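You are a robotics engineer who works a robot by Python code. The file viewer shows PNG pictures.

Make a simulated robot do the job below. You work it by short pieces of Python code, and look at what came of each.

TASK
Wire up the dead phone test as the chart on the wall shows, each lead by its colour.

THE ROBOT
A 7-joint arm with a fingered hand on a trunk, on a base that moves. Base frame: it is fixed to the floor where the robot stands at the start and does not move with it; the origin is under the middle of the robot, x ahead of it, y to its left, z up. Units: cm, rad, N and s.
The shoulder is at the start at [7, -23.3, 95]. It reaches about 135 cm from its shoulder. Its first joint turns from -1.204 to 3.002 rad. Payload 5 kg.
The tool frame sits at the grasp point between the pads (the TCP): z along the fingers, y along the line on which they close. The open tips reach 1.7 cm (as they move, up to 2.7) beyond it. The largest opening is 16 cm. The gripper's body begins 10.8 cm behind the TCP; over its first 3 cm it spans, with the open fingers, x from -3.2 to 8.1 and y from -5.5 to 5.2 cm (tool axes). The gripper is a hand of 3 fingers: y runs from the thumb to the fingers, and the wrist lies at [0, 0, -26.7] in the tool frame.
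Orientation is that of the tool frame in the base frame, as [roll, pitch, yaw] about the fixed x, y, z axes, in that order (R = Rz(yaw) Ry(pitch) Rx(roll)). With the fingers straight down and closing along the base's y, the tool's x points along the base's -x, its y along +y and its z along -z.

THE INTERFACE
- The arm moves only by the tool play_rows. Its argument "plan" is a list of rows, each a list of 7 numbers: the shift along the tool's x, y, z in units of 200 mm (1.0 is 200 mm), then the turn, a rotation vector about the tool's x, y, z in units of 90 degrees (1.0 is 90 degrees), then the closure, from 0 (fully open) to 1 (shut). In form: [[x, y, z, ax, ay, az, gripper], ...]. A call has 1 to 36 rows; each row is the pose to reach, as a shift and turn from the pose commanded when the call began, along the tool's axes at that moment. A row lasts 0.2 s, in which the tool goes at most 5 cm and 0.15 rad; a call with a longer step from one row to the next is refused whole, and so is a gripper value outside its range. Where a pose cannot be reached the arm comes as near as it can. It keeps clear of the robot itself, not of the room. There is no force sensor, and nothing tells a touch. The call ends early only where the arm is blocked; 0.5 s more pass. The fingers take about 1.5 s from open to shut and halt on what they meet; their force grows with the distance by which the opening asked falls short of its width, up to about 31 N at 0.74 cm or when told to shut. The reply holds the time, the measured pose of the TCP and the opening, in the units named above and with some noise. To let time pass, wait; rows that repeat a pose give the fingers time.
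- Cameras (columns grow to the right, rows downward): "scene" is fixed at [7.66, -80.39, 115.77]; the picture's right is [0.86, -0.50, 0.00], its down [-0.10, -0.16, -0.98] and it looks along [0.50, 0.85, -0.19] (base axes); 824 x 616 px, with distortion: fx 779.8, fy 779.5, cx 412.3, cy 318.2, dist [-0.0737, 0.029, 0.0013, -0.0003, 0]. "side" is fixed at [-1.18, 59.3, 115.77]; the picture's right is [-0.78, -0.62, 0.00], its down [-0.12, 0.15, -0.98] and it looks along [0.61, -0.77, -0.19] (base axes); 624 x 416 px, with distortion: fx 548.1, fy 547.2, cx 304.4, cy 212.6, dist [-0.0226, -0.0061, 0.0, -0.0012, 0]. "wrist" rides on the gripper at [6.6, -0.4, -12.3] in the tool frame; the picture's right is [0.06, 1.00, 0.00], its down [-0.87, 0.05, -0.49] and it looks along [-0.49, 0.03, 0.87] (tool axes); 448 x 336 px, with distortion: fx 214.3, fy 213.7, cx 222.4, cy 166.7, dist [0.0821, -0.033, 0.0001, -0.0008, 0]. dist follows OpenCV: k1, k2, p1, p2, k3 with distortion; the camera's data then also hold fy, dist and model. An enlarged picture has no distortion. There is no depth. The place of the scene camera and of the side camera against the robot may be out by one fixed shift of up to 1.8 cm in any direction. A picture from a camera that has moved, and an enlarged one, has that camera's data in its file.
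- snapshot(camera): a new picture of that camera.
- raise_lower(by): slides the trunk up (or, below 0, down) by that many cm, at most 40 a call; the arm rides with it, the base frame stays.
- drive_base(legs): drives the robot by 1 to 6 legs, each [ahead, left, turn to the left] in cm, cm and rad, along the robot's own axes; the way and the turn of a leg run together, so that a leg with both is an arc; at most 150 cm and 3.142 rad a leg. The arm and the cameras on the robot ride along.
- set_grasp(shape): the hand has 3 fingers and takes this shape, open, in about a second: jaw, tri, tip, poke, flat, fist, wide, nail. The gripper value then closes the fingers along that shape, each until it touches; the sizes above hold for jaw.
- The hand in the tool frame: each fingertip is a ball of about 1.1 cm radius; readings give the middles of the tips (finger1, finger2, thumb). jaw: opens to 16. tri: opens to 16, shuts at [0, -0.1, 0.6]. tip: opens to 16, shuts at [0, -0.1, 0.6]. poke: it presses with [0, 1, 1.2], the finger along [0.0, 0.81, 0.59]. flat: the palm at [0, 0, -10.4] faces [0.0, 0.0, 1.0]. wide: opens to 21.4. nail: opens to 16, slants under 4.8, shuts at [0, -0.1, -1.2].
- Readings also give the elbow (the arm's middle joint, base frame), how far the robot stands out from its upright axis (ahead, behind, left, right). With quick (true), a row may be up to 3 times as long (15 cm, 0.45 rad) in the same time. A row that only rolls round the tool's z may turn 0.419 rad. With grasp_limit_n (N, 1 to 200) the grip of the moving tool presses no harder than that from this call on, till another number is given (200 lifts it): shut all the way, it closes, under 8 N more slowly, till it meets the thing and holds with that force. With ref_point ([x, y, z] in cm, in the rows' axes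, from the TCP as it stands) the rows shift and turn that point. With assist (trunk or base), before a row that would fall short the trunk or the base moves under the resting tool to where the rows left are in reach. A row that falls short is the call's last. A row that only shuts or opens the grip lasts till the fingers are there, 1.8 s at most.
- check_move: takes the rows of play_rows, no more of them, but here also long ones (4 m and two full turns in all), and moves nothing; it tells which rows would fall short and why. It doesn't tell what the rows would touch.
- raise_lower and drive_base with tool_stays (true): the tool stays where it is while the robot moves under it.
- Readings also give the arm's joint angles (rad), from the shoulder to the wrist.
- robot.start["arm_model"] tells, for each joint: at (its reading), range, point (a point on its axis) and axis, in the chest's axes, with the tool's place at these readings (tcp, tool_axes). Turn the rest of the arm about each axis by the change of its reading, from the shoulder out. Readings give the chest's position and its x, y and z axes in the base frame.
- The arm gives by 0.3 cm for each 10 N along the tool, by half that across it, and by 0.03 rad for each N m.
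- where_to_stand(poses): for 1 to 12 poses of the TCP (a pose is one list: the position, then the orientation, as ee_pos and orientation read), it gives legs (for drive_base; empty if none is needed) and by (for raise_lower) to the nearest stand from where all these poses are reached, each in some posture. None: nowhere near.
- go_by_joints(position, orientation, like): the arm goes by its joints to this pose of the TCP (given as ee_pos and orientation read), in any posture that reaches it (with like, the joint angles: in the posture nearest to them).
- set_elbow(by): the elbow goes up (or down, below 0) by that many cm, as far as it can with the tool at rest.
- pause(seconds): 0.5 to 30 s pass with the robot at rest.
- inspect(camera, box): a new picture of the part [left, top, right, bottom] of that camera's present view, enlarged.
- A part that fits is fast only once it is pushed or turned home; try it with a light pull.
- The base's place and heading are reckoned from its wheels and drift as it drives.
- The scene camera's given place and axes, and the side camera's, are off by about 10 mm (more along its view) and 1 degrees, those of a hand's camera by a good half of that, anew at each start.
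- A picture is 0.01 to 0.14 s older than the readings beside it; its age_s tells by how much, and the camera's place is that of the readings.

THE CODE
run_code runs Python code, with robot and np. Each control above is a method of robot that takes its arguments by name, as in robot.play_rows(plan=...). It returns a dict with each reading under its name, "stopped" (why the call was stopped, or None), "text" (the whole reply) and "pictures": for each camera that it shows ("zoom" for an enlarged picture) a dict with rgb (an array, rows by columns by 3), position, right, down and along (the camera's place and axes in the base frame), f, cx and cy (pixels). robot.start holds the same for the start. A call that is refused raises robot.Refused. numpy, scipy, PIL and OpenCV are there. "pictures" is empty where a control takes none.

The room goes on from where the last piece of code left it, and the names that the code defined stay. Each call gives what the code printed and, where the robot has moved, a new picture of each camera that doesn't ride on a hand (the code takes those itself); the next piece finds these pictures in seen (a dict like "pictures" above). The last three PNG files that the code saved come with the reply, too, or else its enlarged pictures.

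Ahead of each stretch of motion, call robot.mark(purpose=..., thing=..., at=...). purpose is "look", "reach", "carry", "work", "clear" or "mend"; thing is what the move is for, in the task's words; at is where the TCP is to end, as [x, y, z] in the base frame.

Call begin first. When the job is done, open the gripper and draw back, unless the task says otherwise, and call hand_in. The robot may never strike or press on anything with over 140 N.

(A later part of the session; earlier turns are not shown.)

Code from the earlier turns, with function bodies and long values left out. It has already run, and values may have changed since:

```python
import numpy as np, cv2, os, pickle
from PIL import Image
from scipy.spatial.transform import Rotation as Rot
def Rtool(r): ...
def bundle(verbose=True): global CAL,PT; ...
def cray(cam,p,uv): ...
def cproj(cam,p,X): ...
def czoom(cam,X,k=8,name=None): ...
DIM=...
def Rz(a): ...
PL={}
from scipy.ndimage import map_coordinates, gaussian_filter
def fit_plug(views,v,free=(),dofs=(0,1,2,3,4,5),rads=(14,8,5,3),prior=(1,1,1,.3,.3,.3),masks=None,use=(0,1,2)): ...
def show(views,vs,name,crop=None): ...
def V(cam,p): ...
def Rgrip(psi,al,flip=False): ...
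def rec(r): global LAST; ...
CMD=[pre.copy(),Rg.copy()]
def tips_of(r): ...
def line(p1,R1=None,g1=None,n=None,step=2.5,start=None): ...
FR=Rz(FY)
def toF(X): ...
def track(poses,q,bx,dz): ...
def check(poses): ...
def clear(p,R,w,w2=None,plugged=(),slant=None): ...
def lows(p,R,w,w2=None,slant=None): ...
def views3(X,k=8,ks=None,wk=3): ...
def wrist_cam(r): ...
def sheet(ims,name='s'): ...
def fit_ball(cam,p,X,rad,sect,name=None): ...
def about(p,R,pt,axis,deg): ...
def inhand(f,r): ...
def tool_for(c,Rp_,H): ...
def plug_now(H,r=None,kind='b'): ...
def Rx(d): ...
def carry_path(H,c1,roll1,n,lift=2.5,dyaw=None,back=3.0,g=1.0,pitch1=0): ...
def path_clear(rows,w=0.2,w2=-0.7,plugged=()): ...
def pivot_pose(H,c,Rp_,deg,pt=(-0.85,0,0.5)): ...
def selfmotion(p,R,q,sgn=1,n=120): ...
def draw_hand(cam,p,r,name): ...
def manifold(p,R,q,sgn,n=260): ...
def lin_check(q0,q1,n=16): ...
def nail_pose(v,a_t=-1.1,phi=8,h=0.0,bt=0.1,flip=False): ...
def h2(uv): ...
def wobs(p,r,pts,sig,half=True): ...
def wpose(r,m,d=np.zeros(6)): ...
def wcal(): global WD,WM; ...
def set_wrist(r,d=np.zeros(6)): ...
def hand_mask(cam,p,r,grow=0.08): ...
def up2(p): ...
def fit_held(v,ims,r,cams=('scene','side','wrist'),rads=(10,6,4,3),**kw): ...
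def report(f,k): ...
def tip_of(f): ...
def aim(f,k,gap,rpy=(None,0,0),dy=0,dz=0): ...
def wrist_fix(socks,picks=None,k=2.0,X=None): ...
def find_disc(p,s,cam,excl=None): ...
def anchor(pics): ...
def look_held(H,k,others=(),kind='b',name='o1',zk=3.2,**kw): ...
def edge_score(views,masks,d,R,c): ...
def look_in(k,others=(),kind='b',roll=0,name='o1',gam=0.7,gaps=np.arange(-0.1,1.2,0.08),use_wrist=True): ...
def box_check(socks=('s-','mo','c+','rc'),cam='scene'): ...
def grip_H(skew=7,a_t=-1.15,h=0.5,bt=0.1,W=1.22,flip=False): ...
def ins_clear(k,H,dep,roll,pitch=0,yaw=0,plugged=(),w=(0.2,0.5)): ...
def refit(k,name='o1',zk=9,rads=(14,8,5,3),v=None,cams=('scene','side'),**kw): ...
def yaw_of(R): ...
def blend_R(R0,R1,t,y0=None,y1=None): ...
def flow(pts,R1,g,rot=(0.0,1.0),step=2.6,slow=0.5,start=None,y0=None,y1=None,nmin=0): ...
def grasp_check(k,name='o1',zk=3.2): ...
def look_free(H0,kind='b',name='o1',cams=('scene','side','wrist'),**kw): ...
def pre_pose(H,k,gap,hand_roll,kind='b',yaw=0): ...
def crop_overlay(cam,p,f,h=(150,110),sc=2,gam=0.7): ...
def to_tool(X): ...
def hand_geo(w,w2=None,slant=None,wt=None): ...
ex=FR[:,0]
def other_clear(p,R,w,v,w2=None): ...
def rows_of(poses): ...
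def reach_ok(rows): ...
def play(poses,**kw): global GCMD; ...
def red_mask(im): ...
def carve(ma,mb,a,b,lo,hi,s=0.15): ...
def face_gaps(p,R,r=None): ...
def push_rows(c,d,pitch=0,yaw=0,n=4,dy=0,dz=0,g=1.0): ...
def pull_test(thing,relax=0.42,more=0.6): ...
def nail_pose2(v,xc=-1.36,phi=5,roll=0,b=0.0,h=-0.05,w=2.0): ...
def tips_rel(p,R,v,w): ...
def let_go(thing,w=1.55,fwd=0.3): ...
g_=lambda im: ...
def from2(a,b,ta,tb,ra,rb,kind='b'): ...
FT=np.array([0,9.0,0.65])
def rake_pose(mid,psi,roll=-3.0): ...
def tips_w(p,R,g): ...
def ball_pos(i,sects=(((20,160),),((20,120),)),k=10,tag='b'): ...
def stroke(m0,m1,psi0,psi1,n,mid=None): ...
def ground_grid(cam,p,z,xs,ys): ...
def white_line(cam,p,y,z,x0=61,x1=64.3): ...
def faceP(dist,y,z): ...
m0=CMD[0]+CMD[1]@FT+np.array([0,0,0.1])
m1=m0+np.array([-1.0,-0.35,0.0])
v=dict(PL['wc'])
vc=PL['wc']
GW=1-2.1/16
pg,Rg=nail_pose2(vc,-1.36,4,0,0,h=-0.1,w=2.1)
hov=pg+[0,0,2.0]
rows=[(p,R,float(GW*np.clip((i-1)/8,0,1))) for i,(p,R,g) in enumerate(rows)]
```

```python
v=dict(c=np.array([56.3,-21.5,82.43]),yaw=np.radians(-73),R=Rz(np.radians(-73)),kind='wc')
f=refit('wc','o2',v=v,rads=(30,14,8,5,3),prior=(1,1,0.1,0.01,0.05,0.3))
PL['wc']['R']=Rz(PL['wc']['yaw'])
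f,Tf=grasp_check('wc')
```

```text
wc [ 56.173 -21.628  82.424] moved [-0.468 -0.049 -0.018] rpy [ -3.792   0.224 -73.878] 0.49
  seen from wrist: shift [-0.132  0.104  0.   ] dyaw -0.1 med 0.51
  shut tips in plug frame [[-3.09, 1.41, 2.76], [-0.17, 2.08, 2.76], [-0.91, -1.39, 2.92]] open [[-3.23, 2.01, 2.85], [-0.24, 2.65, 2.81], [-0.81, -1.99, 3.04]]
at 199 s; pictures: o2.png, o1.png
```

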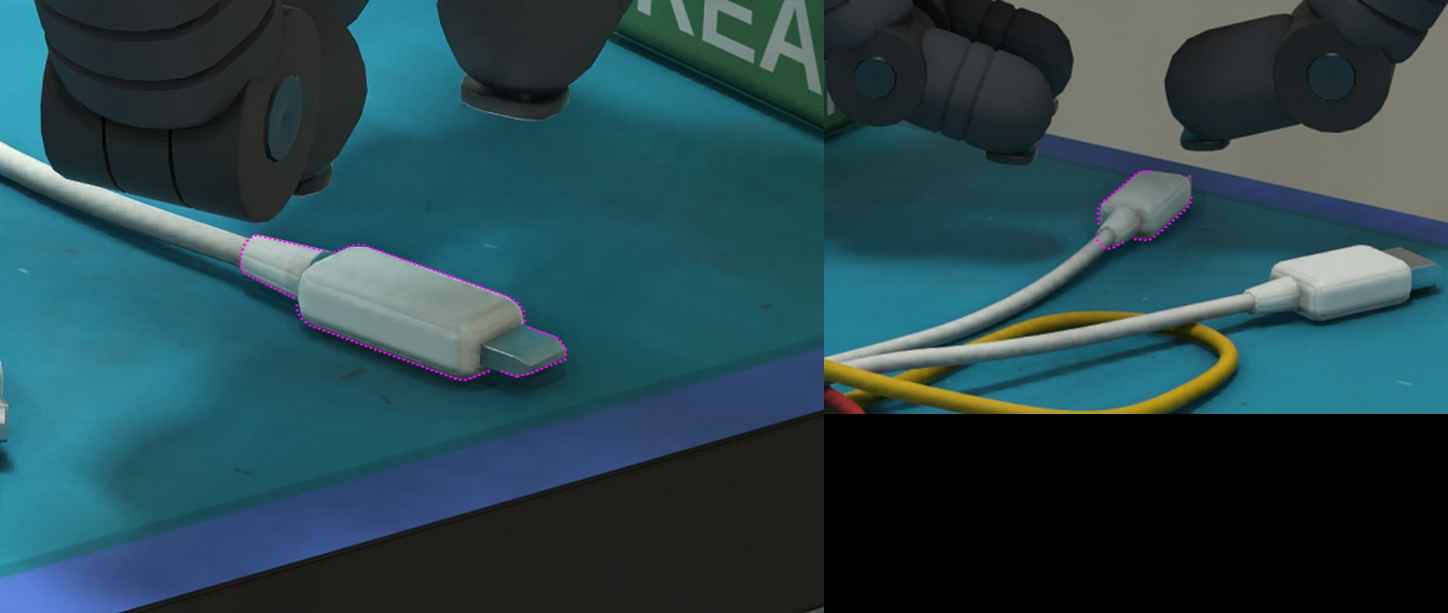

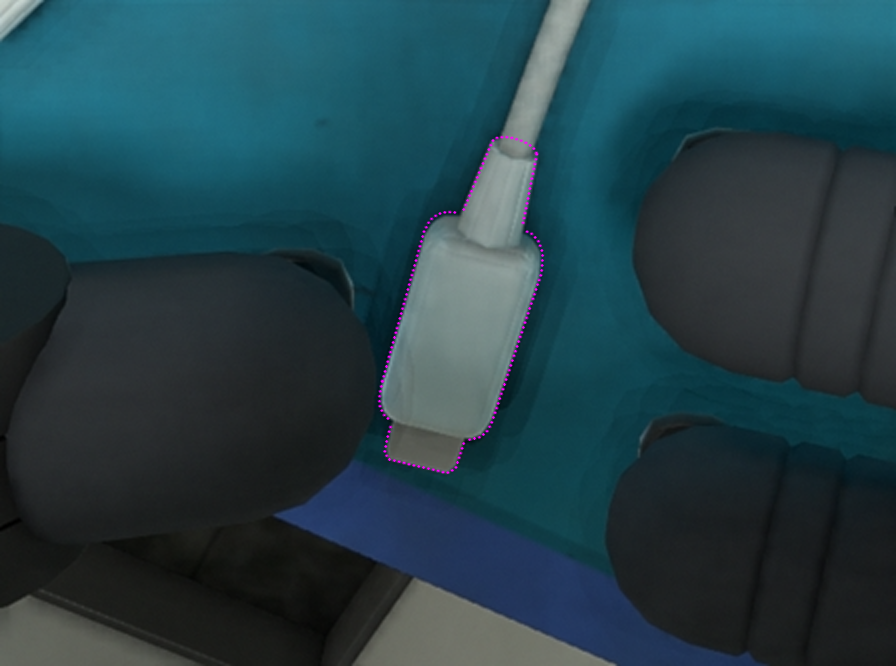

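```python
vc=dict(PL['wc']);vc['c']=vc['c']+Rz(vc['yaw'])@np.array([-0.13,0.10,0])-np.array([0.07,0.185,0])
pg,Rg=nail_pose2(vc,-1.28,4,1.5,0.0,h=-0.08,w=2.1)
print(pg,clear(pg,Rg,2.1,2.1),other_clear(pg,Rg,2.1,PL['wa']),tips_rel(pg,Rg,vc,2.1))
rows=line(pg+[0,0,1.2],Rg,GW,n=2)+[(pg+[0,0,0.45],Rg,GW),(pg,Rg,GW),(pg,Rg,1.0)]
robot.mark(purpose='reach',thing='white lead, small plug',at=pg.tolist())
r=play(rows,grasp_limit_n=6)
set_wrist(LAST);X=PL['wc']['c']+[0,0,0.3]
g_=lambda im:np.clip(255*(im/255.)**0.7,0,255).astype(np.uint8)
sheet([g_(czoom('scene',X,10)['rgb']),g_(czoom('side',X,11)['rgb']),g_(czoom('wrist',X,3.2)['rgb'])],'s')
```

```text
[ 55.786 -20.435  82.076] {'table': (-0.08, 'tnail'), 'reader': (1.04, 'f2drum')} {'body': (-0.09, 'tdrum'), 'relief': (0.98, 'tdrum'), 'cable': (1.11, 'tdrum'), 'pin': (0.57, 'tdrum')} [[-2.93, 1.99, 0.88], [0.07, 2.2, 0.88], [-1.12, -2.3, 0.91]]
t 201.7 stopped None pos [55.94, -20.46, 82.05] ori [3.117, 0.002, 1.926] w 0.4
  tips [[1.38, 0.74, -1.09], [-1.52, 1.51, -1.24], [-0.01, -1.68, -1.39]] 
  q [1.264, 0.733, -1.969, 1.972, -1.068, -0.463, 2.382] elbow [48.58, -58.06, 137.13] trunk [-91.0, 3.0] base [0.36, -0.04, -0.003]
  err [ 0.154 -0.025 -0.026] rot err [-0.002  0.001  0.004]
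at 202 s; pictures: scene, side, s.png
```

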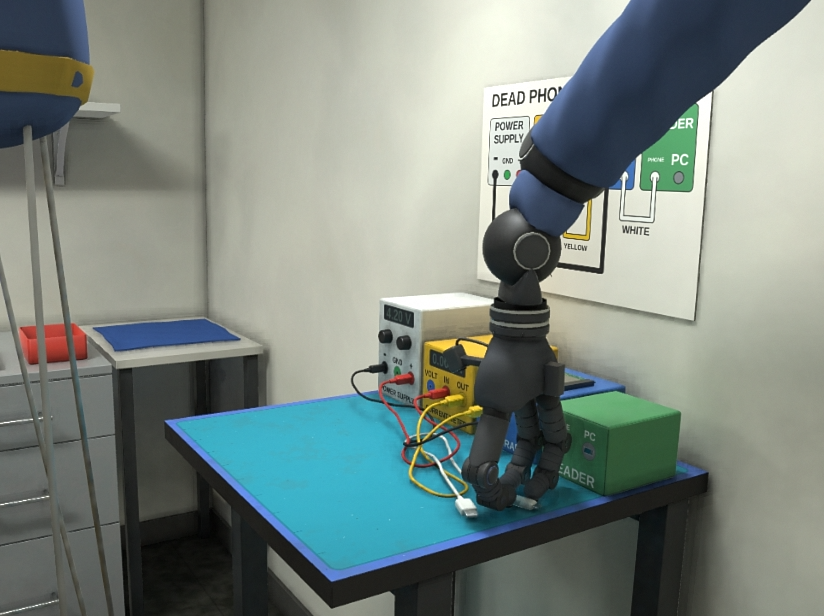

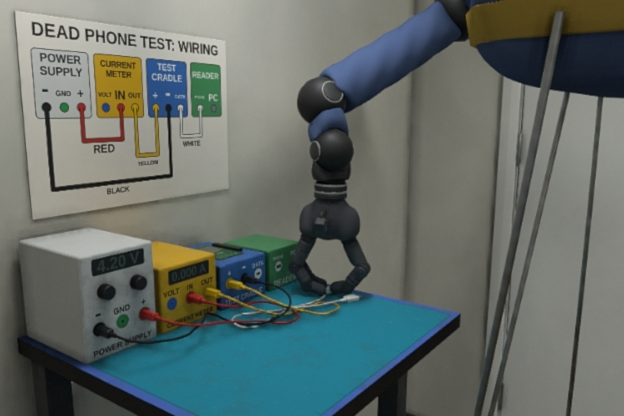

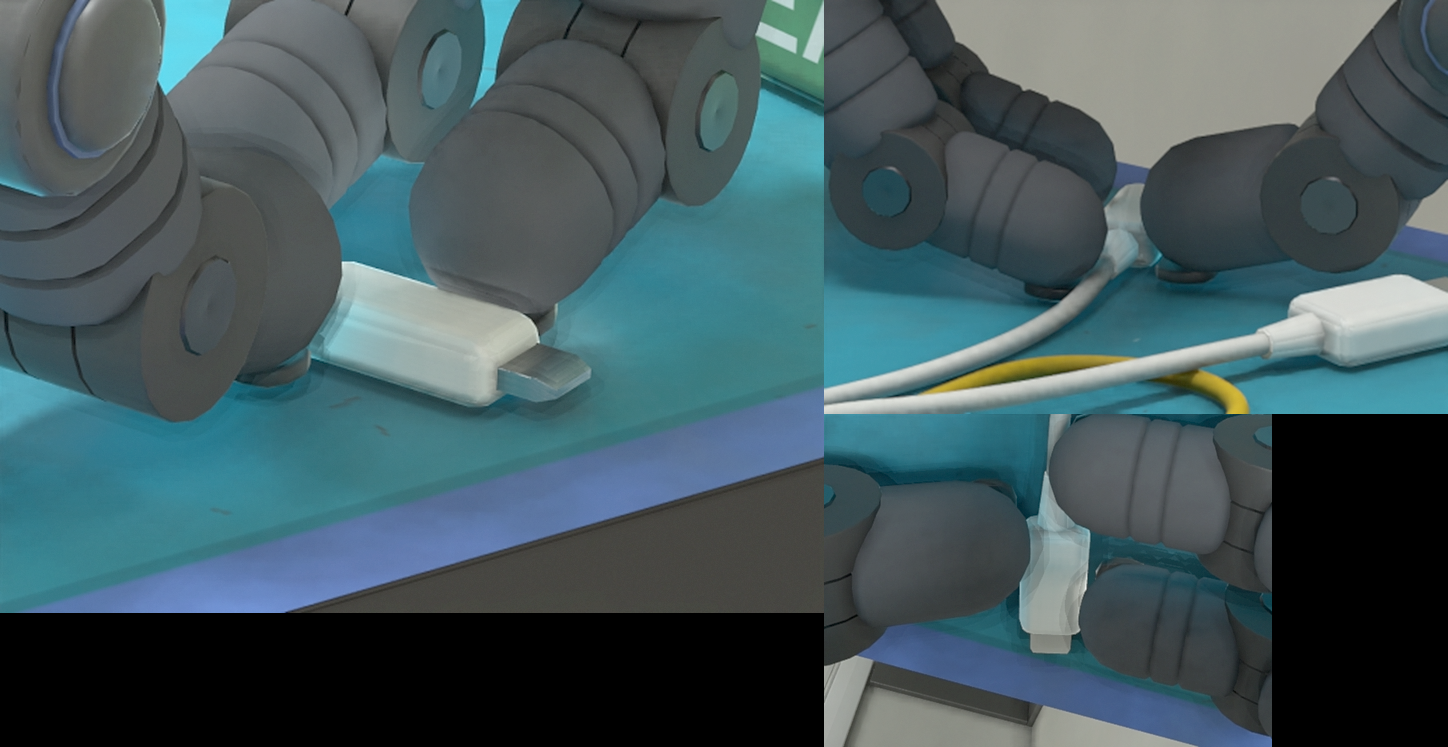

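```python
H0=inhand(dict(c=PL['wc']['c'],R=PL['wc']['R']),LAST)
f,H=look_free(H0,kind='wc',name='o2');print(H)
p1,R1=CMD[0].copy(),CMD[1].copy()
robot.mark(purpose='carry',thing='white lead, small plug',at=(p1+[0,0,1.8]).tolist())
r=play([(p1+[0,0,z],R1,1.0) for z in (0.4,1.0,1.8)])
f,H=look_free(H,kind='wc',name='o1');print(H)
ims=look_free.ims
Image.fromarray(np.hstack([crop_overlay('scene',ims[0],f,h=(190,140),sc=2,gam=0.8),crop_overlay('side',ims[1],f,h=(190,140),sc=2,gam=0.8)])).save('s.png')
```

```text
plug rpy [ -2.802  -0.54  -69.569] skew -0.1 med 0.50
  tips in plug frame [[-2.7, 0.75, 0.86], [0.21, 1.5, 1.04], [-1.31, -1.69, 0.97]]
(array([-1.323, -0.067, -0.307]), array([[-1.   ,  0.001,  0.007],
       [ 0.002,  0.997,  0.073],
       [-0.007,  0.073, -0.997]]))
t 202.7 stopped None pos [56.04, -20.34, 83.85] ori [3.114, 0.001, 1.928] w 0.3
  tips [[1.46, 0.86, -1.09], [-1.48, 1.41, -1.07], [-0.02, -1.5, -1.28]] 
  q [1.286, 0.737, -1.965, 1.995, -1.089, -0.452, 2.405] elbow [48.86, -58.55, 138.27] trunk [-91.0, 3.0] base [0.36, -0.04, -0.003]
  err [ 0.254  0.095 -0.026] rot err [-0.    -0.002  0.006]
  plug rpy [ 20.929  -8.111 -69.618] skew -0.1 med 0.49
  tips in plug frame [[-2.7, 1.21, 0.87], [0.21, 1.58, 0.28], [-1.21, -1.02, 1.63]]
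(array([-1.384,  0.009, -0.258]), array([[-0.99 ,  0.049,  0.131],
       [ 0.002,  0.944, -0.331],
       [-0.14 , -0.328, -0.934]]))
at 203 s; pictures: scene, side, o2.png, o1.png, s.png
```

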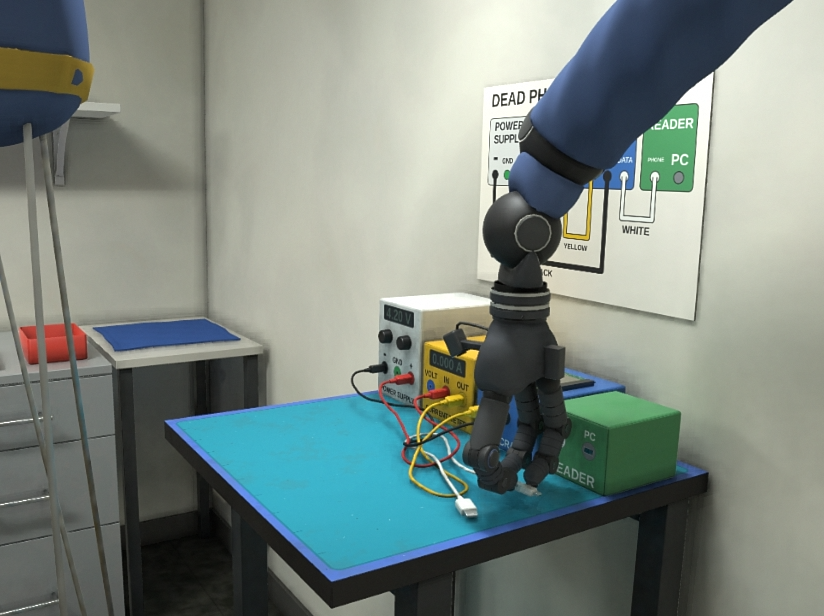

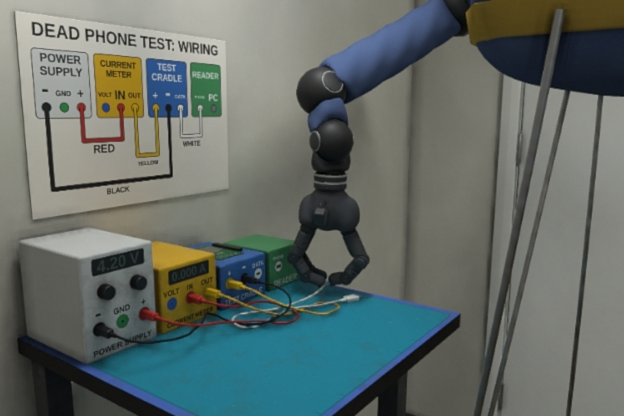

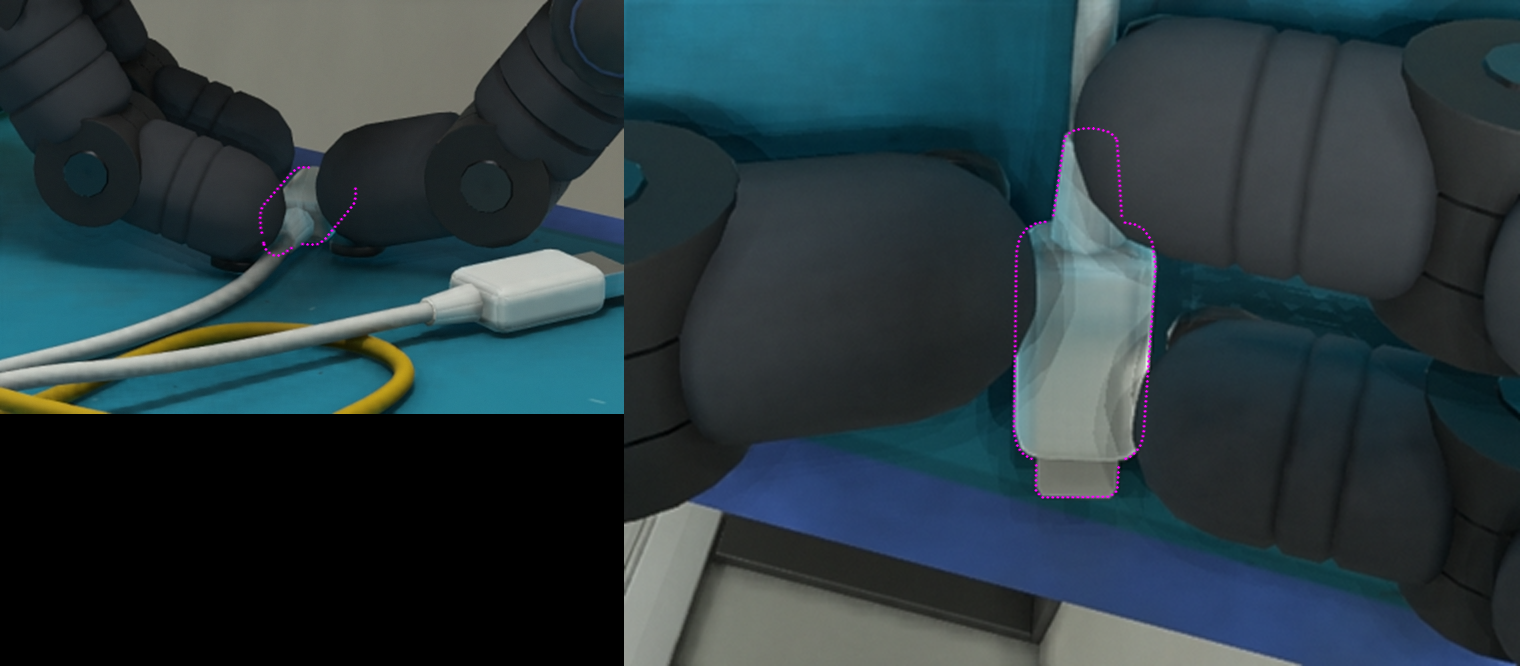

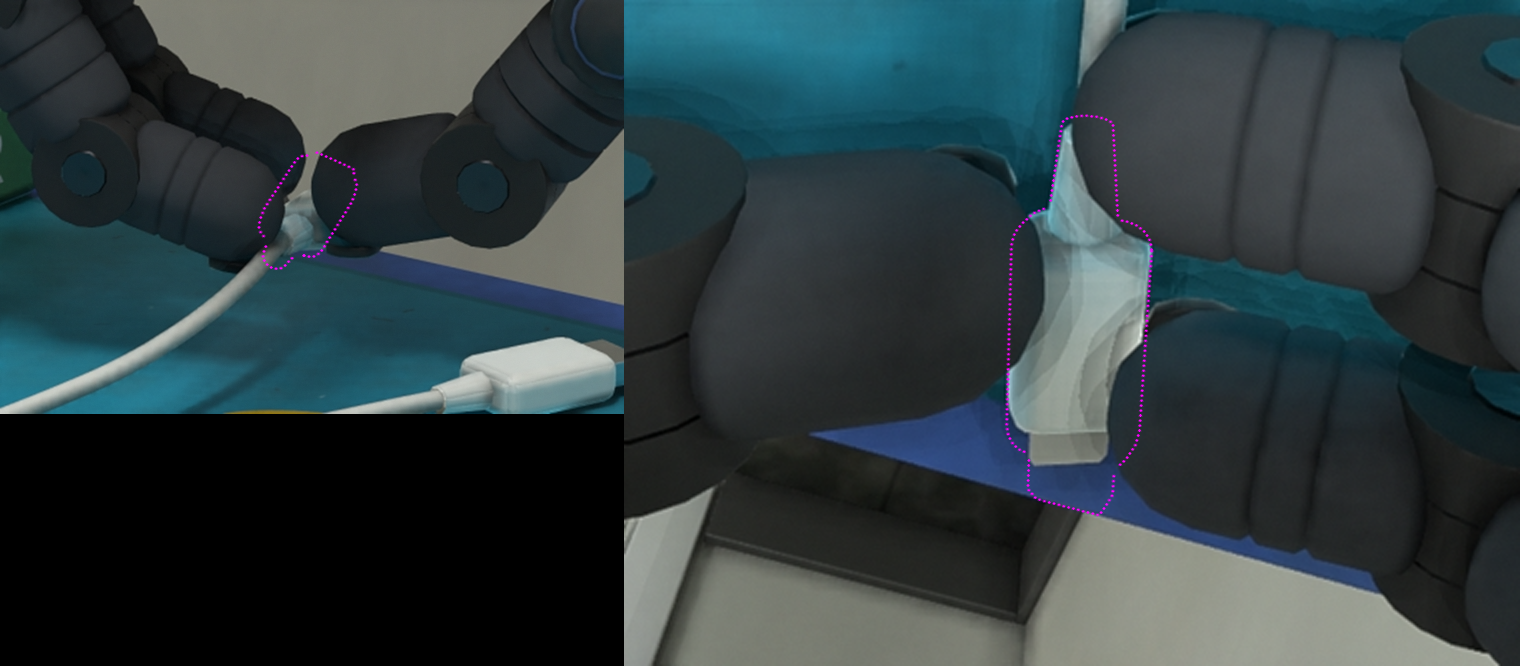

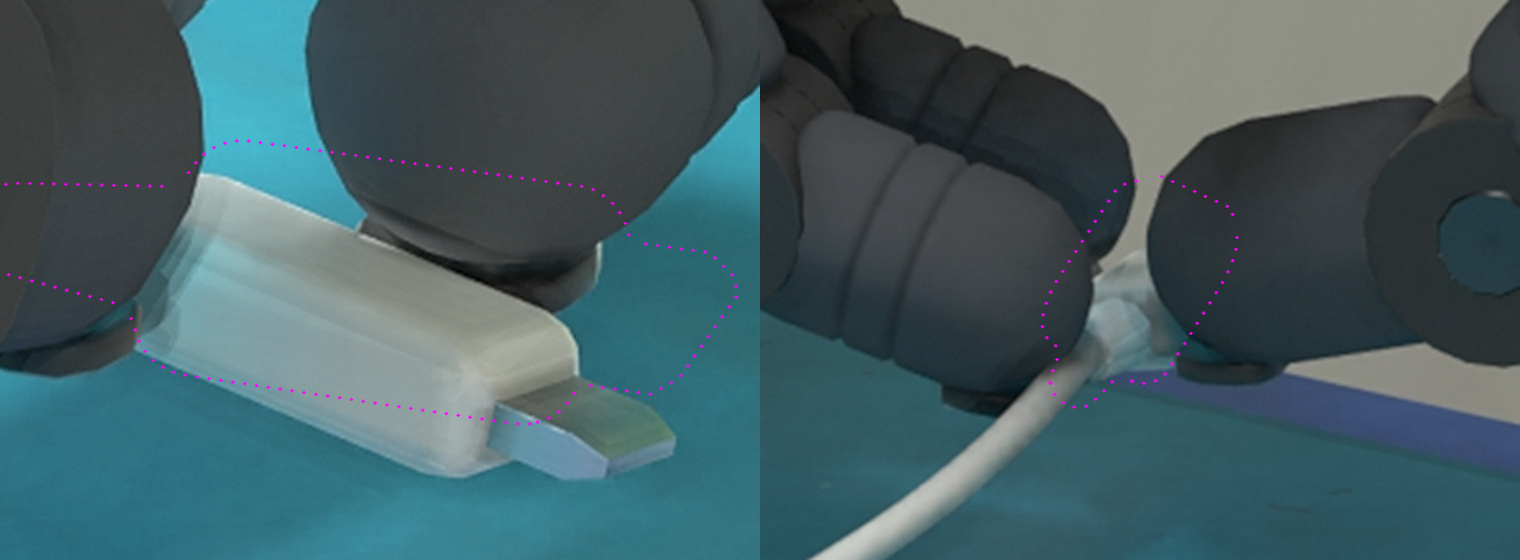

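```python
def multi_fit(v0,ims,cams,starts,rads=(10,6,4,3),prior=(0.5,0.5,0.5,0.3,0.3,0.3)):
    views=[V(c,p) for c,p in zip(cams,ims)];ms=[]
    for cam,p in zip(cams,ims):
        m=hand_mask(cam,p,LAST);dm=np.linalg.norm(v0['c']-CAL[cam][1])+(0.0 if cam!='wrist' else 1.5);ms.append(lambda q,m=m,dm=dm:m(q,dm))
    edge_score.imgs=[gaussian_filter(np.sqrt(im.astype(float))*16,(0.8,0.8,0)) for _,im in views];out=[]
    for dx,dz,ro,pi in starts:
        v=dict(c=v0['c']+v0['R']@np.array([dx,0,dz]),R=v0['R']@Rot.from_euler('xyz',np.radians([ro,pi,0])).as_matrix(),kind=v0['kind'])
        f=fit_plug(views,v,rads=rads,masks=ms,prior=prior);f['score']=edge_score(views,ms,DIM[v0['kind']],f['R'],f['c']);out.append(f)
    out.sort(key=lambda f:-f['score'])
    for f in out[:4]: print(round(f['score'],1),f['c'].round(2),np.degrees(Rot.from_matrix(f['R']).as_euler('xyz')).round(1),round(f['med'],2))
    return out[0],views
Hg=(np.array([-1.323,-0.067,-0.307]),Rgrip(0,0).T)
v0=plug_now(Hg,kind='wc');v0['R']=Rz(np.radians(-70))
f,views=multi_fit(v0,ims,('scene','side','wrist'),[(dx,dz,ro,pi) for dx in (0,) for dz in(-0.3,-0.5) for ro in(-5,-15) for pi in(6,12)],rads=(14,8,5,3))
H=inhand(f,LAST);print(H,((tips_of(LAST)-f['c'])@f['R']).round(2))
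Image.fromarray(np.hstack([crop_overlay('scene',ims[0],f,h=(190,140),sc=2,gam=0.8),crop_overlay('side',ims[1],f,h=(190,140),sc=2,gam=0.8)])).save('s.png');show(views[2:],[f],'o1')
```

```text
12.3 [ 56.4  -21.32  83.79] [-10.4   5.6 -71.1] 0.36
12.3 [ 56.4  -21.32  83.79] [-10.3   5.6 -71.1] 0.43
12.3 [ 56.4  -21.32  83.79] [-10.3   5.6 -71.1] 0.36
12.3 [ 56.4  -21.32  83.79] [-10.3   5.6 -71.1] 0.43
(array([-1.049, -0.005,  0.065]), array([[-0.995, -0.008, -0.102],
       [-0.029,  0.979,  0.204],
       [ 0.098,  0.206, -0.974]])) [[-2.63  0.59  1.05]
 [ 0.28  1.15  1.44]
 [-1.11 -1.75  0.9 ]]
at 203 s; pictures: s.png, o1.png
```

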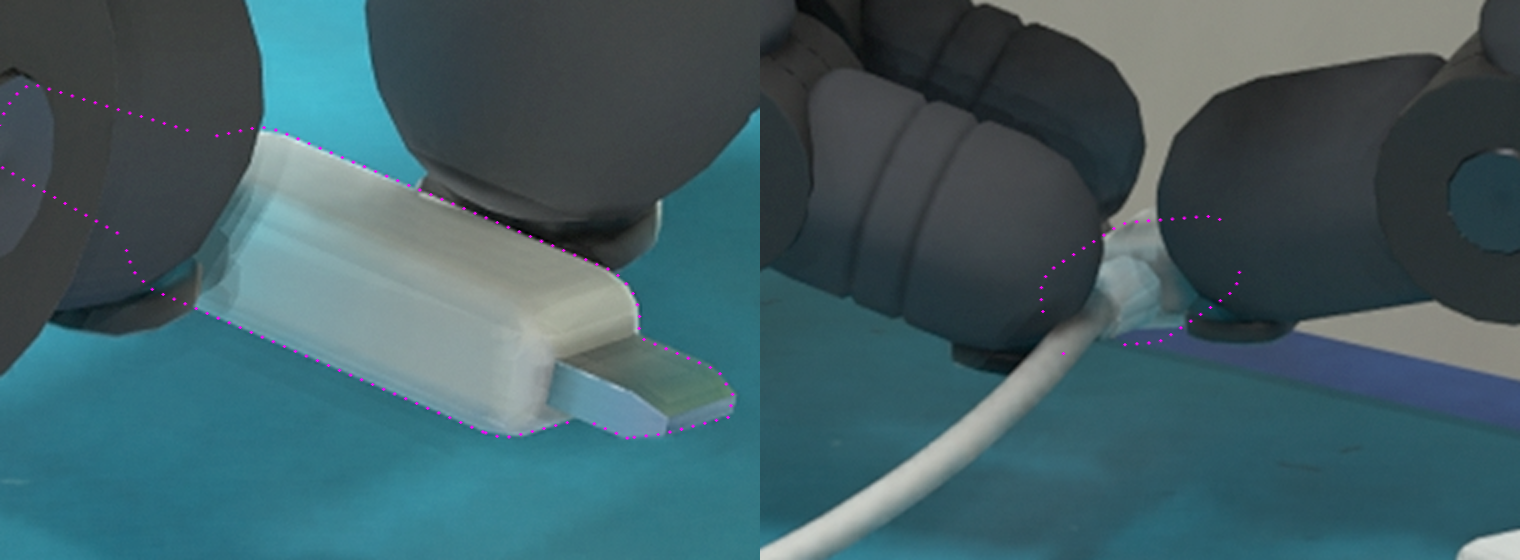

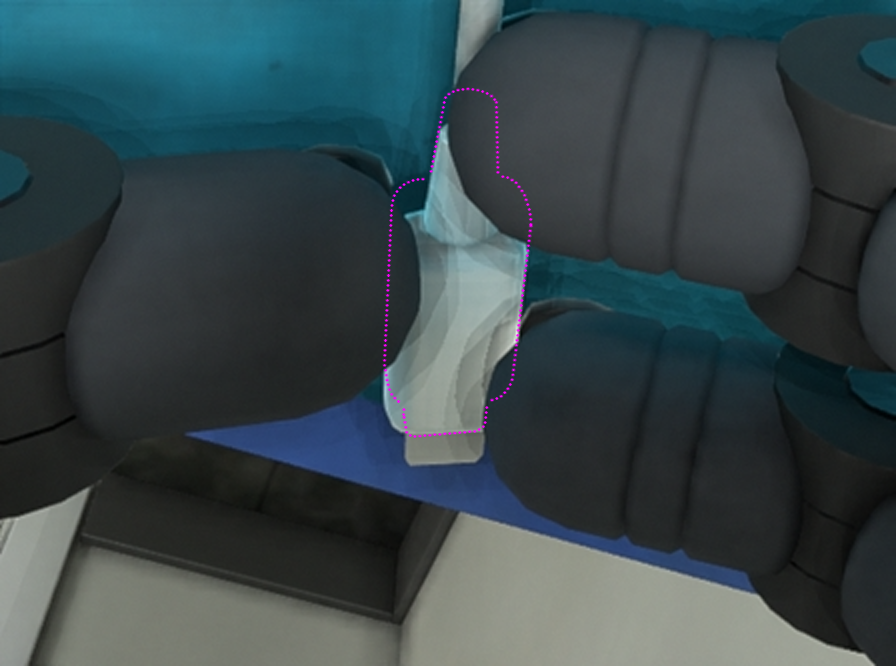

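```python
def fit_rel(v0,cams=('scene','wrist'),rads=(14,8,5,3),prior=(0.5,0.5,0.5,0.3,0.3,0.3),zk=3.2):
    ims=[czoom(c,v0['c'],10) if c!='wrist' else up2(czoom('wrist',v0['c'],zk)) for c in cams]
    views=[V(c,p) for c,p in zip(cams,ims)];ms=[]
    for cam,p in zip(cams,ims):
        m=hand_mask(cam,p,LAST);dm=np.linalg.norm(v0['c']-CAL[cam][1])+(0.0 if cam!='wrist' else 1.5);ms.append(lambda q,m=m,dm=dm:m(q,dm))
    f=fit_plug(views,v0,rads=rads,masks=ms,prior=prior);return f,views,ims
b1,i1=ball_pos(1,(((150,300),),((290,380),)))
dW=(b1-tips_of(LAST)[1]);set_wrist(LAST,np.r_[dW*0.8,0,0,0])
o,dr=cray('scene',ims[0],cproj('scene',ims[0],f['c'])[0])
v0=dict(f);v0['c']=f['c']-dr*0.4
f2,views,ims2=fit_rel(v0);print(f2['c'],np.degrees(Rot.from_matrix(f2['R']).as_euler('xyz')),f2['med'])
H=(Rtool(LAST).T@(f2['c']-np.array(LAST['ee_pos'])-dW*0.8),Rtool(LAST).T@f2['R']);print(H,((tips_of(LAST)+dW*0.8-f2['c'])@f2['R']).round(2))
show(views,[f2],'o1');Image.fromarray(i1).save('s.png')
```

```text
ball 1 [ 57.596 -21.246  84.991] minus reading [-0.254 -0.003  0.031]
[ 56.256 -21.501  83.885] [-10.676   5.591 -70.691] 0.45418038232540425
(array([-1.232, -0.013, -0.009]), array([[-0.995, -0.002, -0.1  ],
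       [-0.023,  0.977,  0.21 ],
       [ 0.098,  0.211, -0.972]])) [[-2.8   0.62  0.96]
 [ 0.11  1.17  1.36]
 [-1.3  -1.72  0.8 ]]
at 203 s; pictures: o1.png, s.png
```

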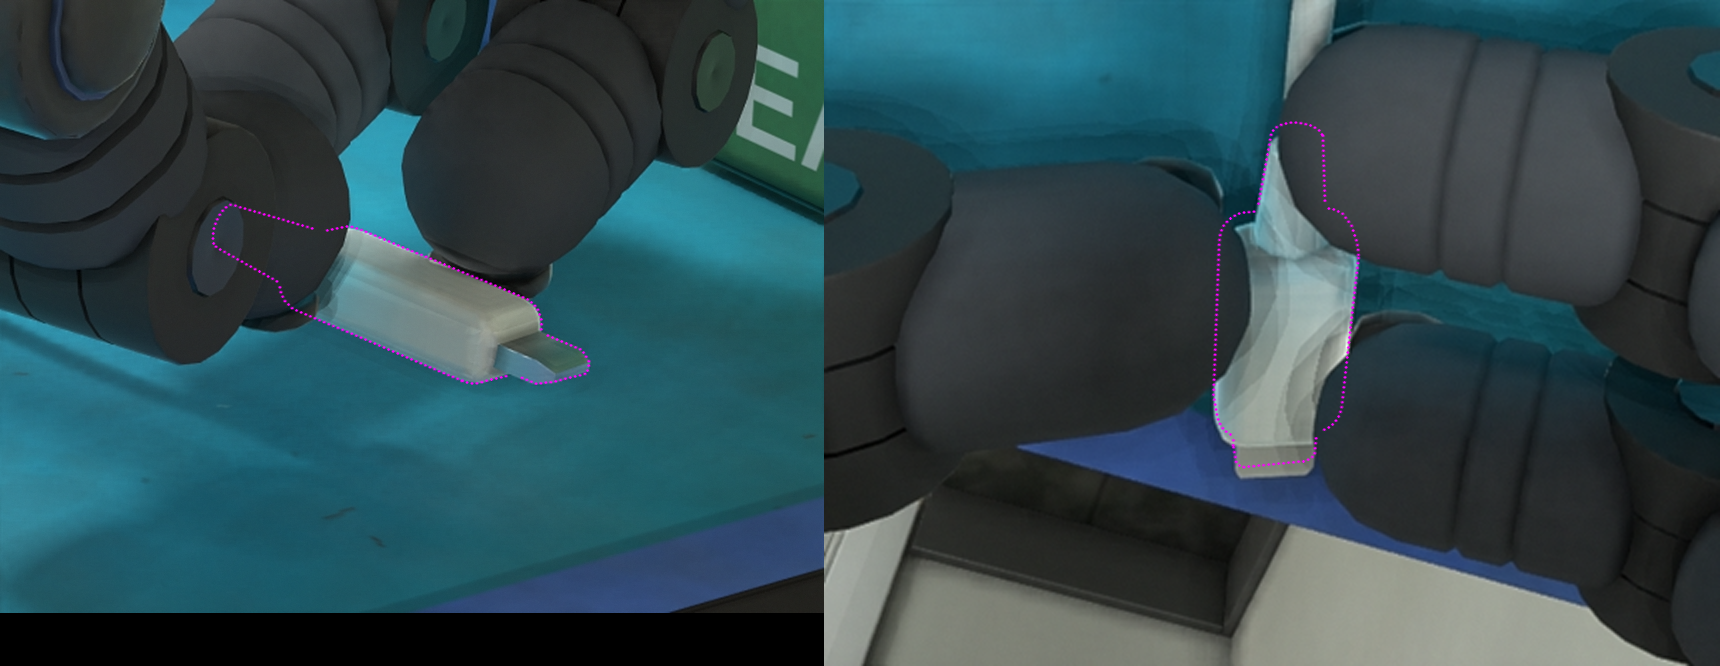

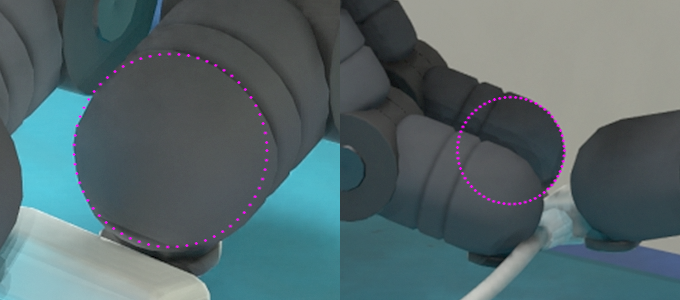

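```python
H=(np.array([-1.35,-0.01,-0.04]),H[1])
def pre_level(H,k,gap,kind,roll=0):
    d=DIM[kind];return tool_for(PT[k]-ex*(gap+d['L']/2+d['pl']),FR@Rx(roll),H)
pp,Rr=pre_level(H,'cd',0.55,'wc');pin,Rin=pre_level(H,'cd',-0.68,'wc')
print(clear(pp,Rr,-0.5,0.65,('c-',)),clear(pin,Rin,-0.5,0.65,('c-',)),clear(pin,Rin,1.7,1.7,('c-',)))
rows=flow([CMD[0]+np.array([-0.2,0.5,2.2]),np.array([55.8,-15,88.0]),pp+np.array([-2.5,-0.5,1.2]),pp],Rr,1.0,rot=(0.0,0.85),step=1.4)
print(len(rows),pp,path_clear(rows,-0.5,0.65,('c+','c-')),min(lows(p,R,0.7)[0][1] for p,R,g in rows))
if reach_ok(rows):
    robot.mark(purpose='carry',thing='white lead, small plug to cradle DATA',at=pp.tolist())
    r=play(rows)
    f=look_held(H,'cd',['rp'],kind='wc');print(((tips_of(LAST)-f['c'])@f['R']).round(2))
    a,b,wz=look_held.pics
    Image.fromarray(np.vstack([crop_overlay('scene',a,f,h=(190,90),sc=3,gam=0.7),crop_overlay('side',b,f,h=(190,90),sc=3,gam=0.7)])).save('s.png')
```

```text
{'cradle': (1.39, 'f2drum'), 'plug c-': (0.57, 'f2d')} {'cradle': (0.16, 'f2drum'), 'reader': (1.35, 'tdrum'), 'plug c-': (0.57, 'f2d')} {'cradle': (0.18, 'f2drum'), 'reader': (1.34, 'tdrum'), 'plug c-': (0.43, 'f2d')}
14 [ 60.705 -11.276  86.347] ({'reader': (1.5, 'f2drum'), 'plug c-': (0.57, 'f2d'), 'cradle': (1.39, 'f2drum')}, np.float64(1.3151425111978952), np.float64(0.12906515540346505)) 2.04
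t 205.8 stopped None pos [60.73, -11.16, 86.27] ori [2.927, 0.106, -3.104] w 0.3
  tips [[1.46, 0.86, -1.09], [-1.48, 1.41, -1.07], [-0.02, -1.5, -1.28]] 
  q [1.356, 0.691, -2.018, 1.977, -0.829, -0.386, 1.084] elbow [51.19, -56.56, 140.6] trunk [-91.0, 3.0] base [0.36, -0.04, -0.003]
  err [ 0.025  0.116 -0.077] rot err [ 0.002 -0.005 -0.001]
  wrist anchored on 1 by [-0.015 -0.121 -0.05   0.     0.    -0.   ] cost 1.39
tip rel socket [-0.708 -0.014  0.018] rpy [4.41  0.495 0.709] med 0.5329418049115597 126
  moved from prediction [-0.167 -0.031  0.155] [4.31  0.833 0.716]
[[-2.73  0.87  0.71]
 [ 0.18  1.41  1.11]
 [-1.25 -1.5   0.75]]
at 206 s; pictures: scene, side, o1.png, s.png
```

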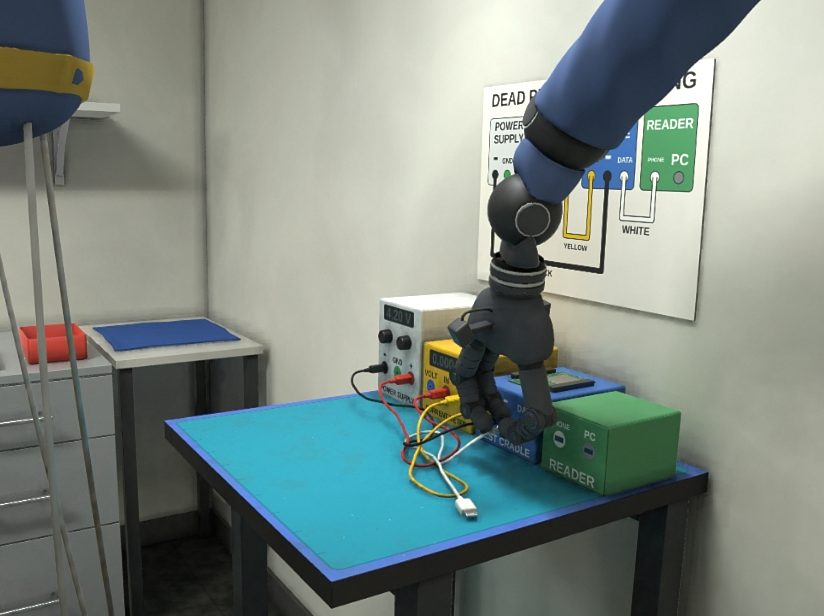

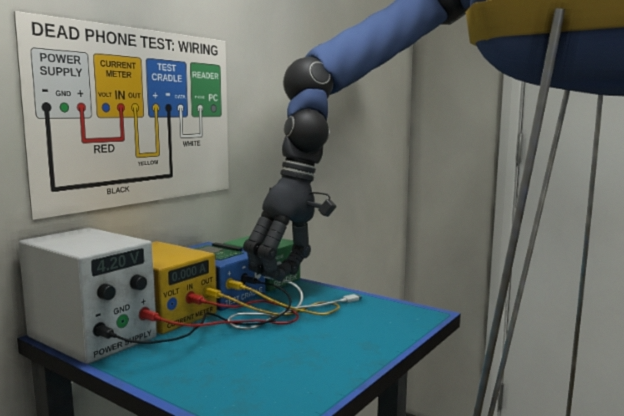

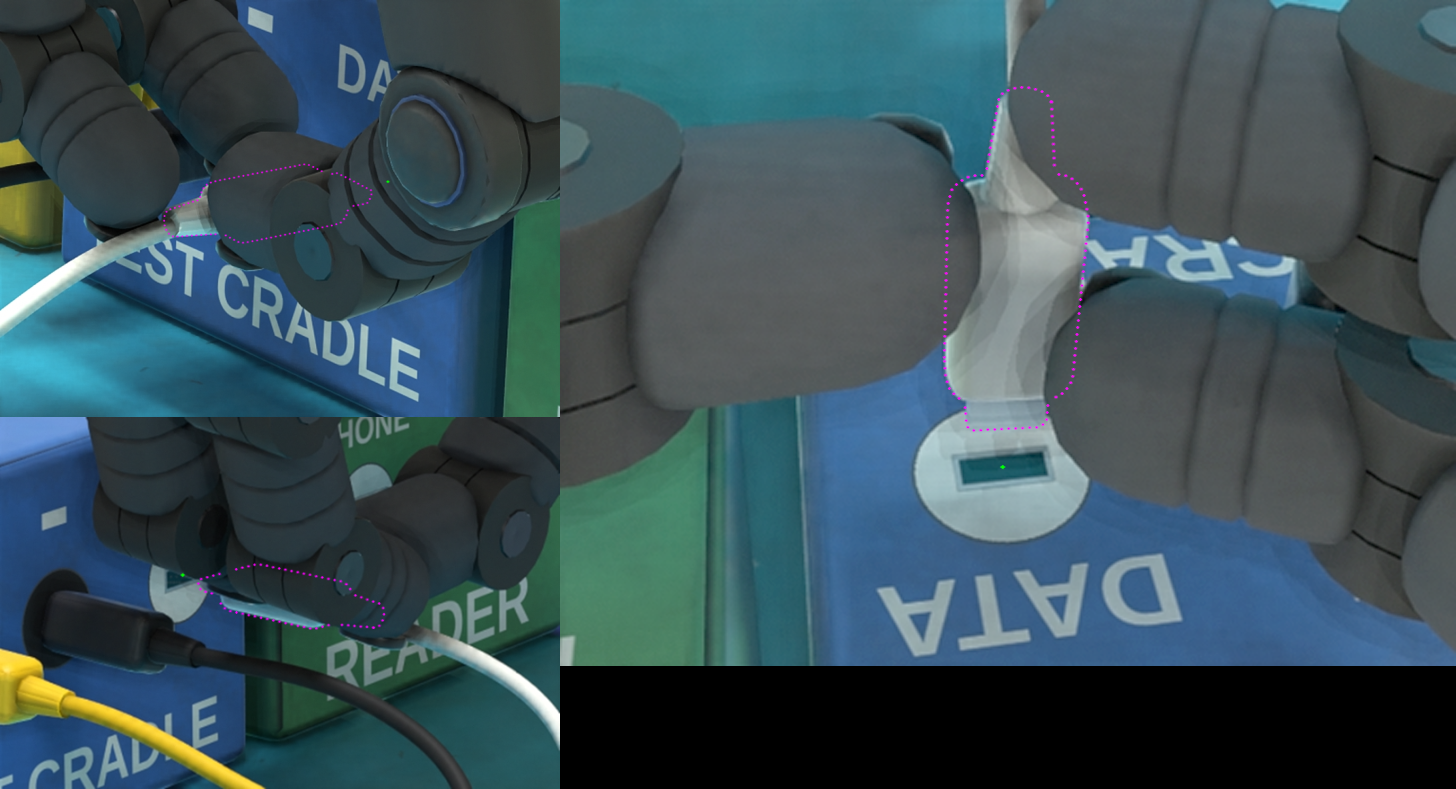

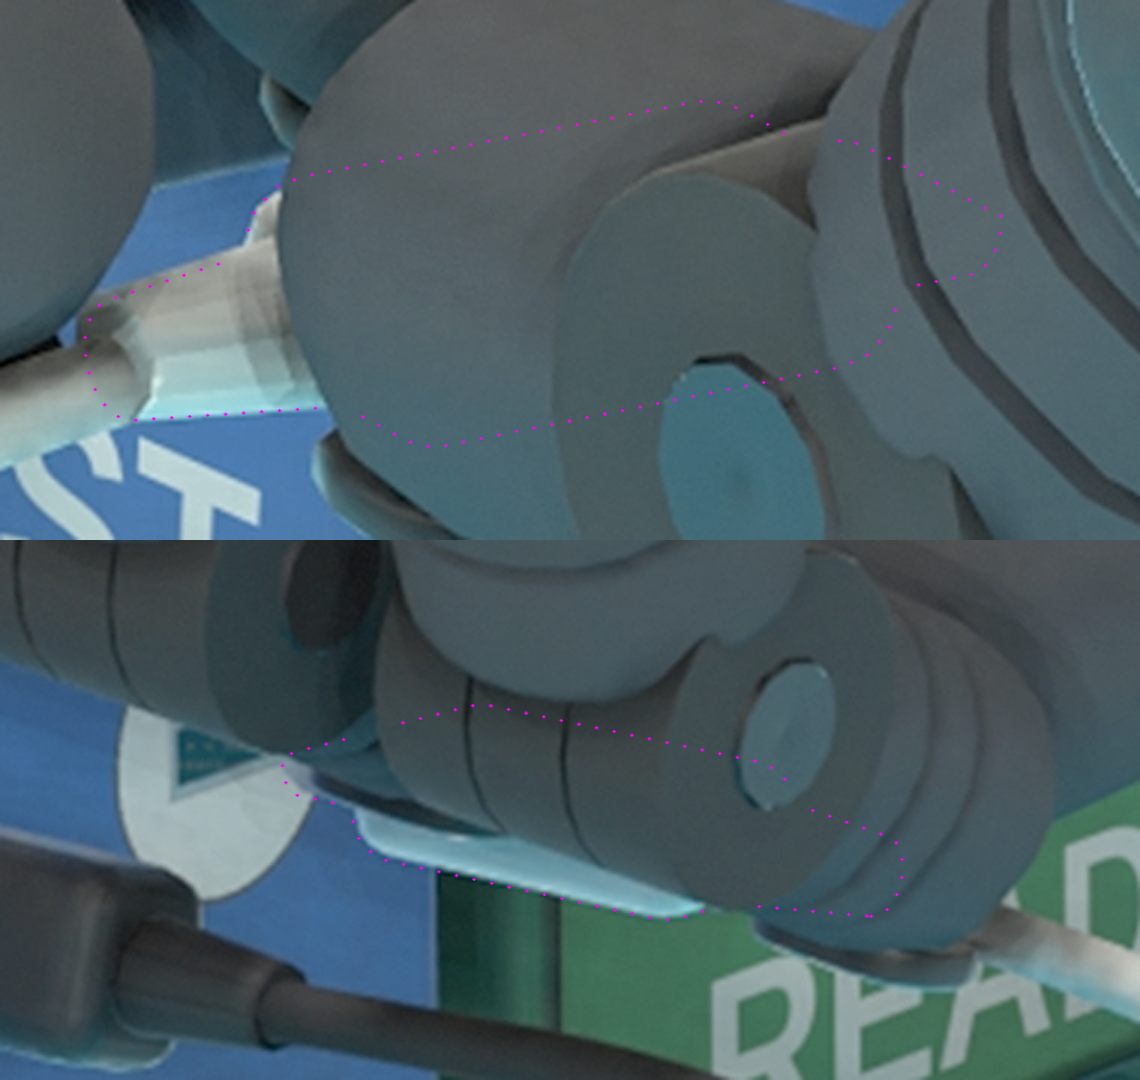

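```python
wz=czoom('wrist',PT['cd']-ex*0.6,6);wz=up2(wz)
def draw_rect(im,cam,p,pts,col):
    u=cproj(cam,p,np.array(pts))
    for a_,b_ in zip(u,np.roll(u,-1,0)):
        for t in np.linspace(0,1,9): cv2.circle(im,tuple(np.round((a_+(b_-a_)*t)*16).astype(int)),14,col,-1,cv2.LINE_AA,4)
def on_face(cam,p,u,k,x=0.04):
    o,d=cray(cam,p,u);o=(o-PT[k])@FR;d=d@FR;return (o+d*(x-o[0])/d[0])[1:]
im=np.clip(255*(wz['rgb']/255.)**1.3,0,255).astype(np.uint8);im2=im.copy()
d_=DIM['wc'];Lt=d_['L']/2
draw_rect(im2,'wrist',wz,[f['c']+f['R']@np.array(v) for v in((Lt,-.425,.13),(Lt+.65,-.425,.06),(Lt+.65,.425,.06),(Lt,.425,.13))],(255,0,255))
draw_rect(im2,'wrist',wz,[PT['cd']+FR@np.array(v) for v in((0.04,-.48,-.18),(0.04,-.48,.18),(0.04,.48,.18),(0.04,.48,-.18))],(255,0,0))
Image.fromarray(np.hstack([im,im2])).save('s.png')
```

```text
at 206 s; pictures: s.png
```

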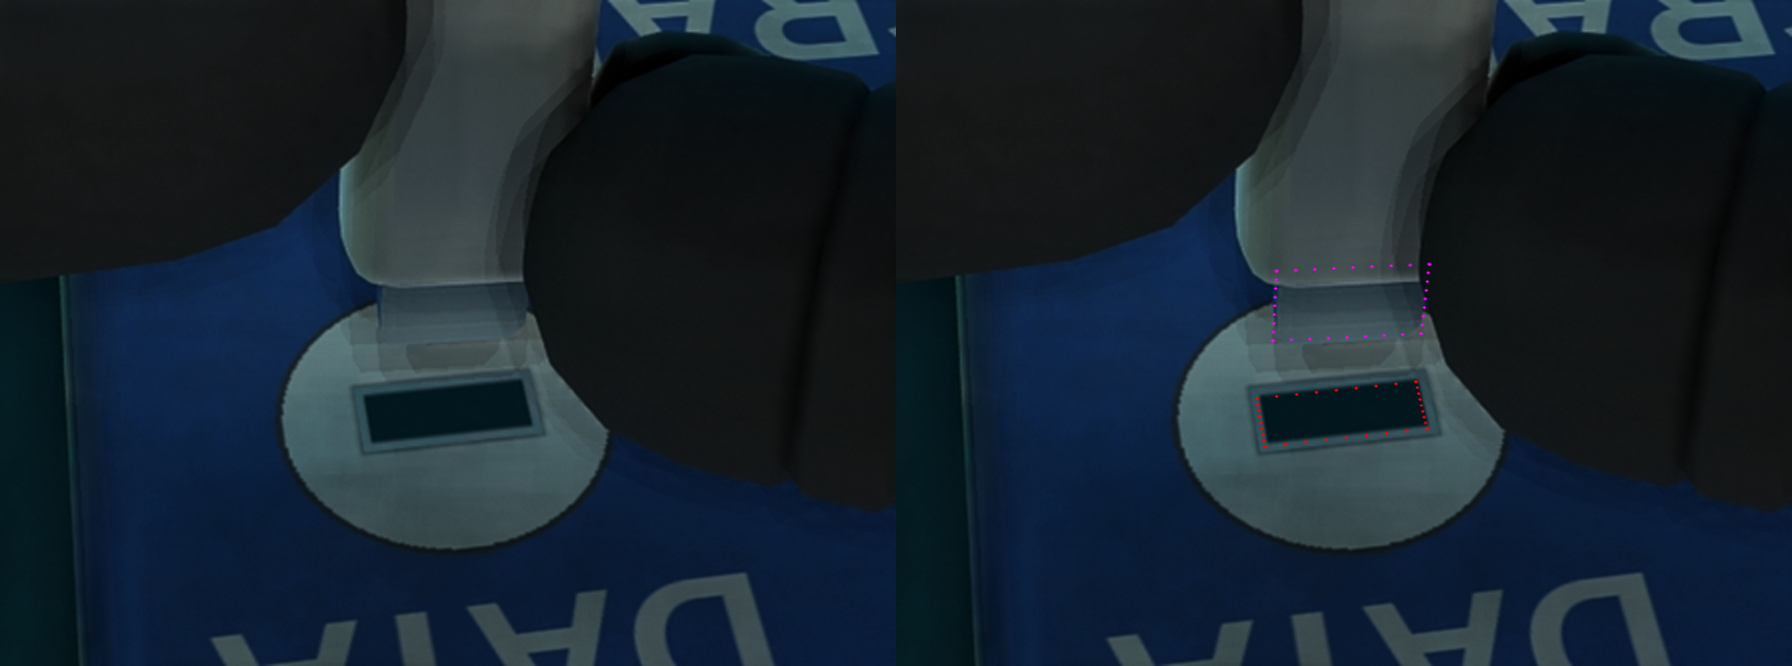

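```python
t=(0.3,0,0)
pA,RA=aim(f,'cd',0.18,t);rows=line(pA,RA,1.0,n=3)
print(clear(pA,RA,-0.5,0.65,('c-',)))
robot.mark(purpose='carry',thing='white lead, small plug to cradle DATA',at=pA.tolist())
H=inhand(f,LAST);H=(H[0]-Rtool(LAST).T@look_held.d[:3],H[1]);r=play(rows)
def usb_look(H,k,kind,others,sw,sh):
    f=look_held(H,k,others,kind=kind);print(((tips_of(LAST)+look_held.d[:3]-f['c'])@f['R']).round(2))
    a,b,_=look_held.pics;d_=DIM[kind];Lt=d_['L']/2
    wz=up2(czoom('wrist',PT[k]-ex*0.5,6 if kind=='wc' else 5));im=np.clip(255*(wz['rgb']/255.)**0.9,0,255).astype(np.uint8)
    draw_rect(im,'wrist',wz,[f['c']+f['R']@np.array(v) for v in((Lt,-d_['pw']/2,d_['ph']/2),(Lt+d_['pl'],-d_['pw']/2,d_['ph']/2-0.07),(Lt+d_['pl'],d_['pw']/2,d_['ph']/2-0.07),(Lt,d_['pw']/2,d_['ph']/2))],(255,0,255))
    draw_rect(im,'wrist',wz,[PT[k]+FR@np.array(v) for v in((0.04,-sw/2,-sh/2),(0.04,-sw/2,sh/2),(0.04,sw/2,sh/2),(0.04,sw/2,-sh/2))],(255,0,0))
    L_=np.vstack([crop_overlay('scene',a,f,h=(190,83),sc=2,gam=0.7),crop_overlay('side',b,f,h=(190,83),sc=2,gam=0.7)])
    Image.fromarray(np.hstack([np.pad(L_,((0,im.shape[0]-L_.shape[0]),(0,0),(0,0))),im])).save('s.png');return f
f=usb_look(H,'cd','wc',['rp'],0.96,0.36)
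```

```text
{'cradle': (0.83, 'f2drum'), 'plug c-': (0.31, 'f2d')}
t 206.9 stopped None pos [61.2, -11.14, 86.34] ori [3.0, 0.11, -3.107] w 0.3
  tips [[1.46, 0.86, -1.09], [-1.48, 1.41, -1.07], [-0.02, -1.5, -1.28]] 
  q [1.374, 0.641, -2.023, 1.967, -0.909, -0.415, 1.162] elbow [52.85, -54.09, 141.27] trunk [-91.0, 3.0] base [0.36, -0.04, -0.003]
  err [-0.033  0.08   0.042] rot err [ 0.001 -0.     0.001]
  wrist anchored on 1 by [-0.013 -0.139 -0.04   0.     0.    -0.   ] cost 1.69
tip rel socket [-0.158 -0.033  0.076] rpy [-1.165 -0.343  0.042] med 0.5231053724496917 122
  moved from prediction [ 0.08   0.007 -0.058] [-1.416 -0.64  -0.02 ]
[[-2.83  0.72  0.78]
 [ 0.09  1.25  1.15]
 [-1.35 -1.65  0.74]]
at 207 s; pictures: scene, side, o1.png, s.png
```

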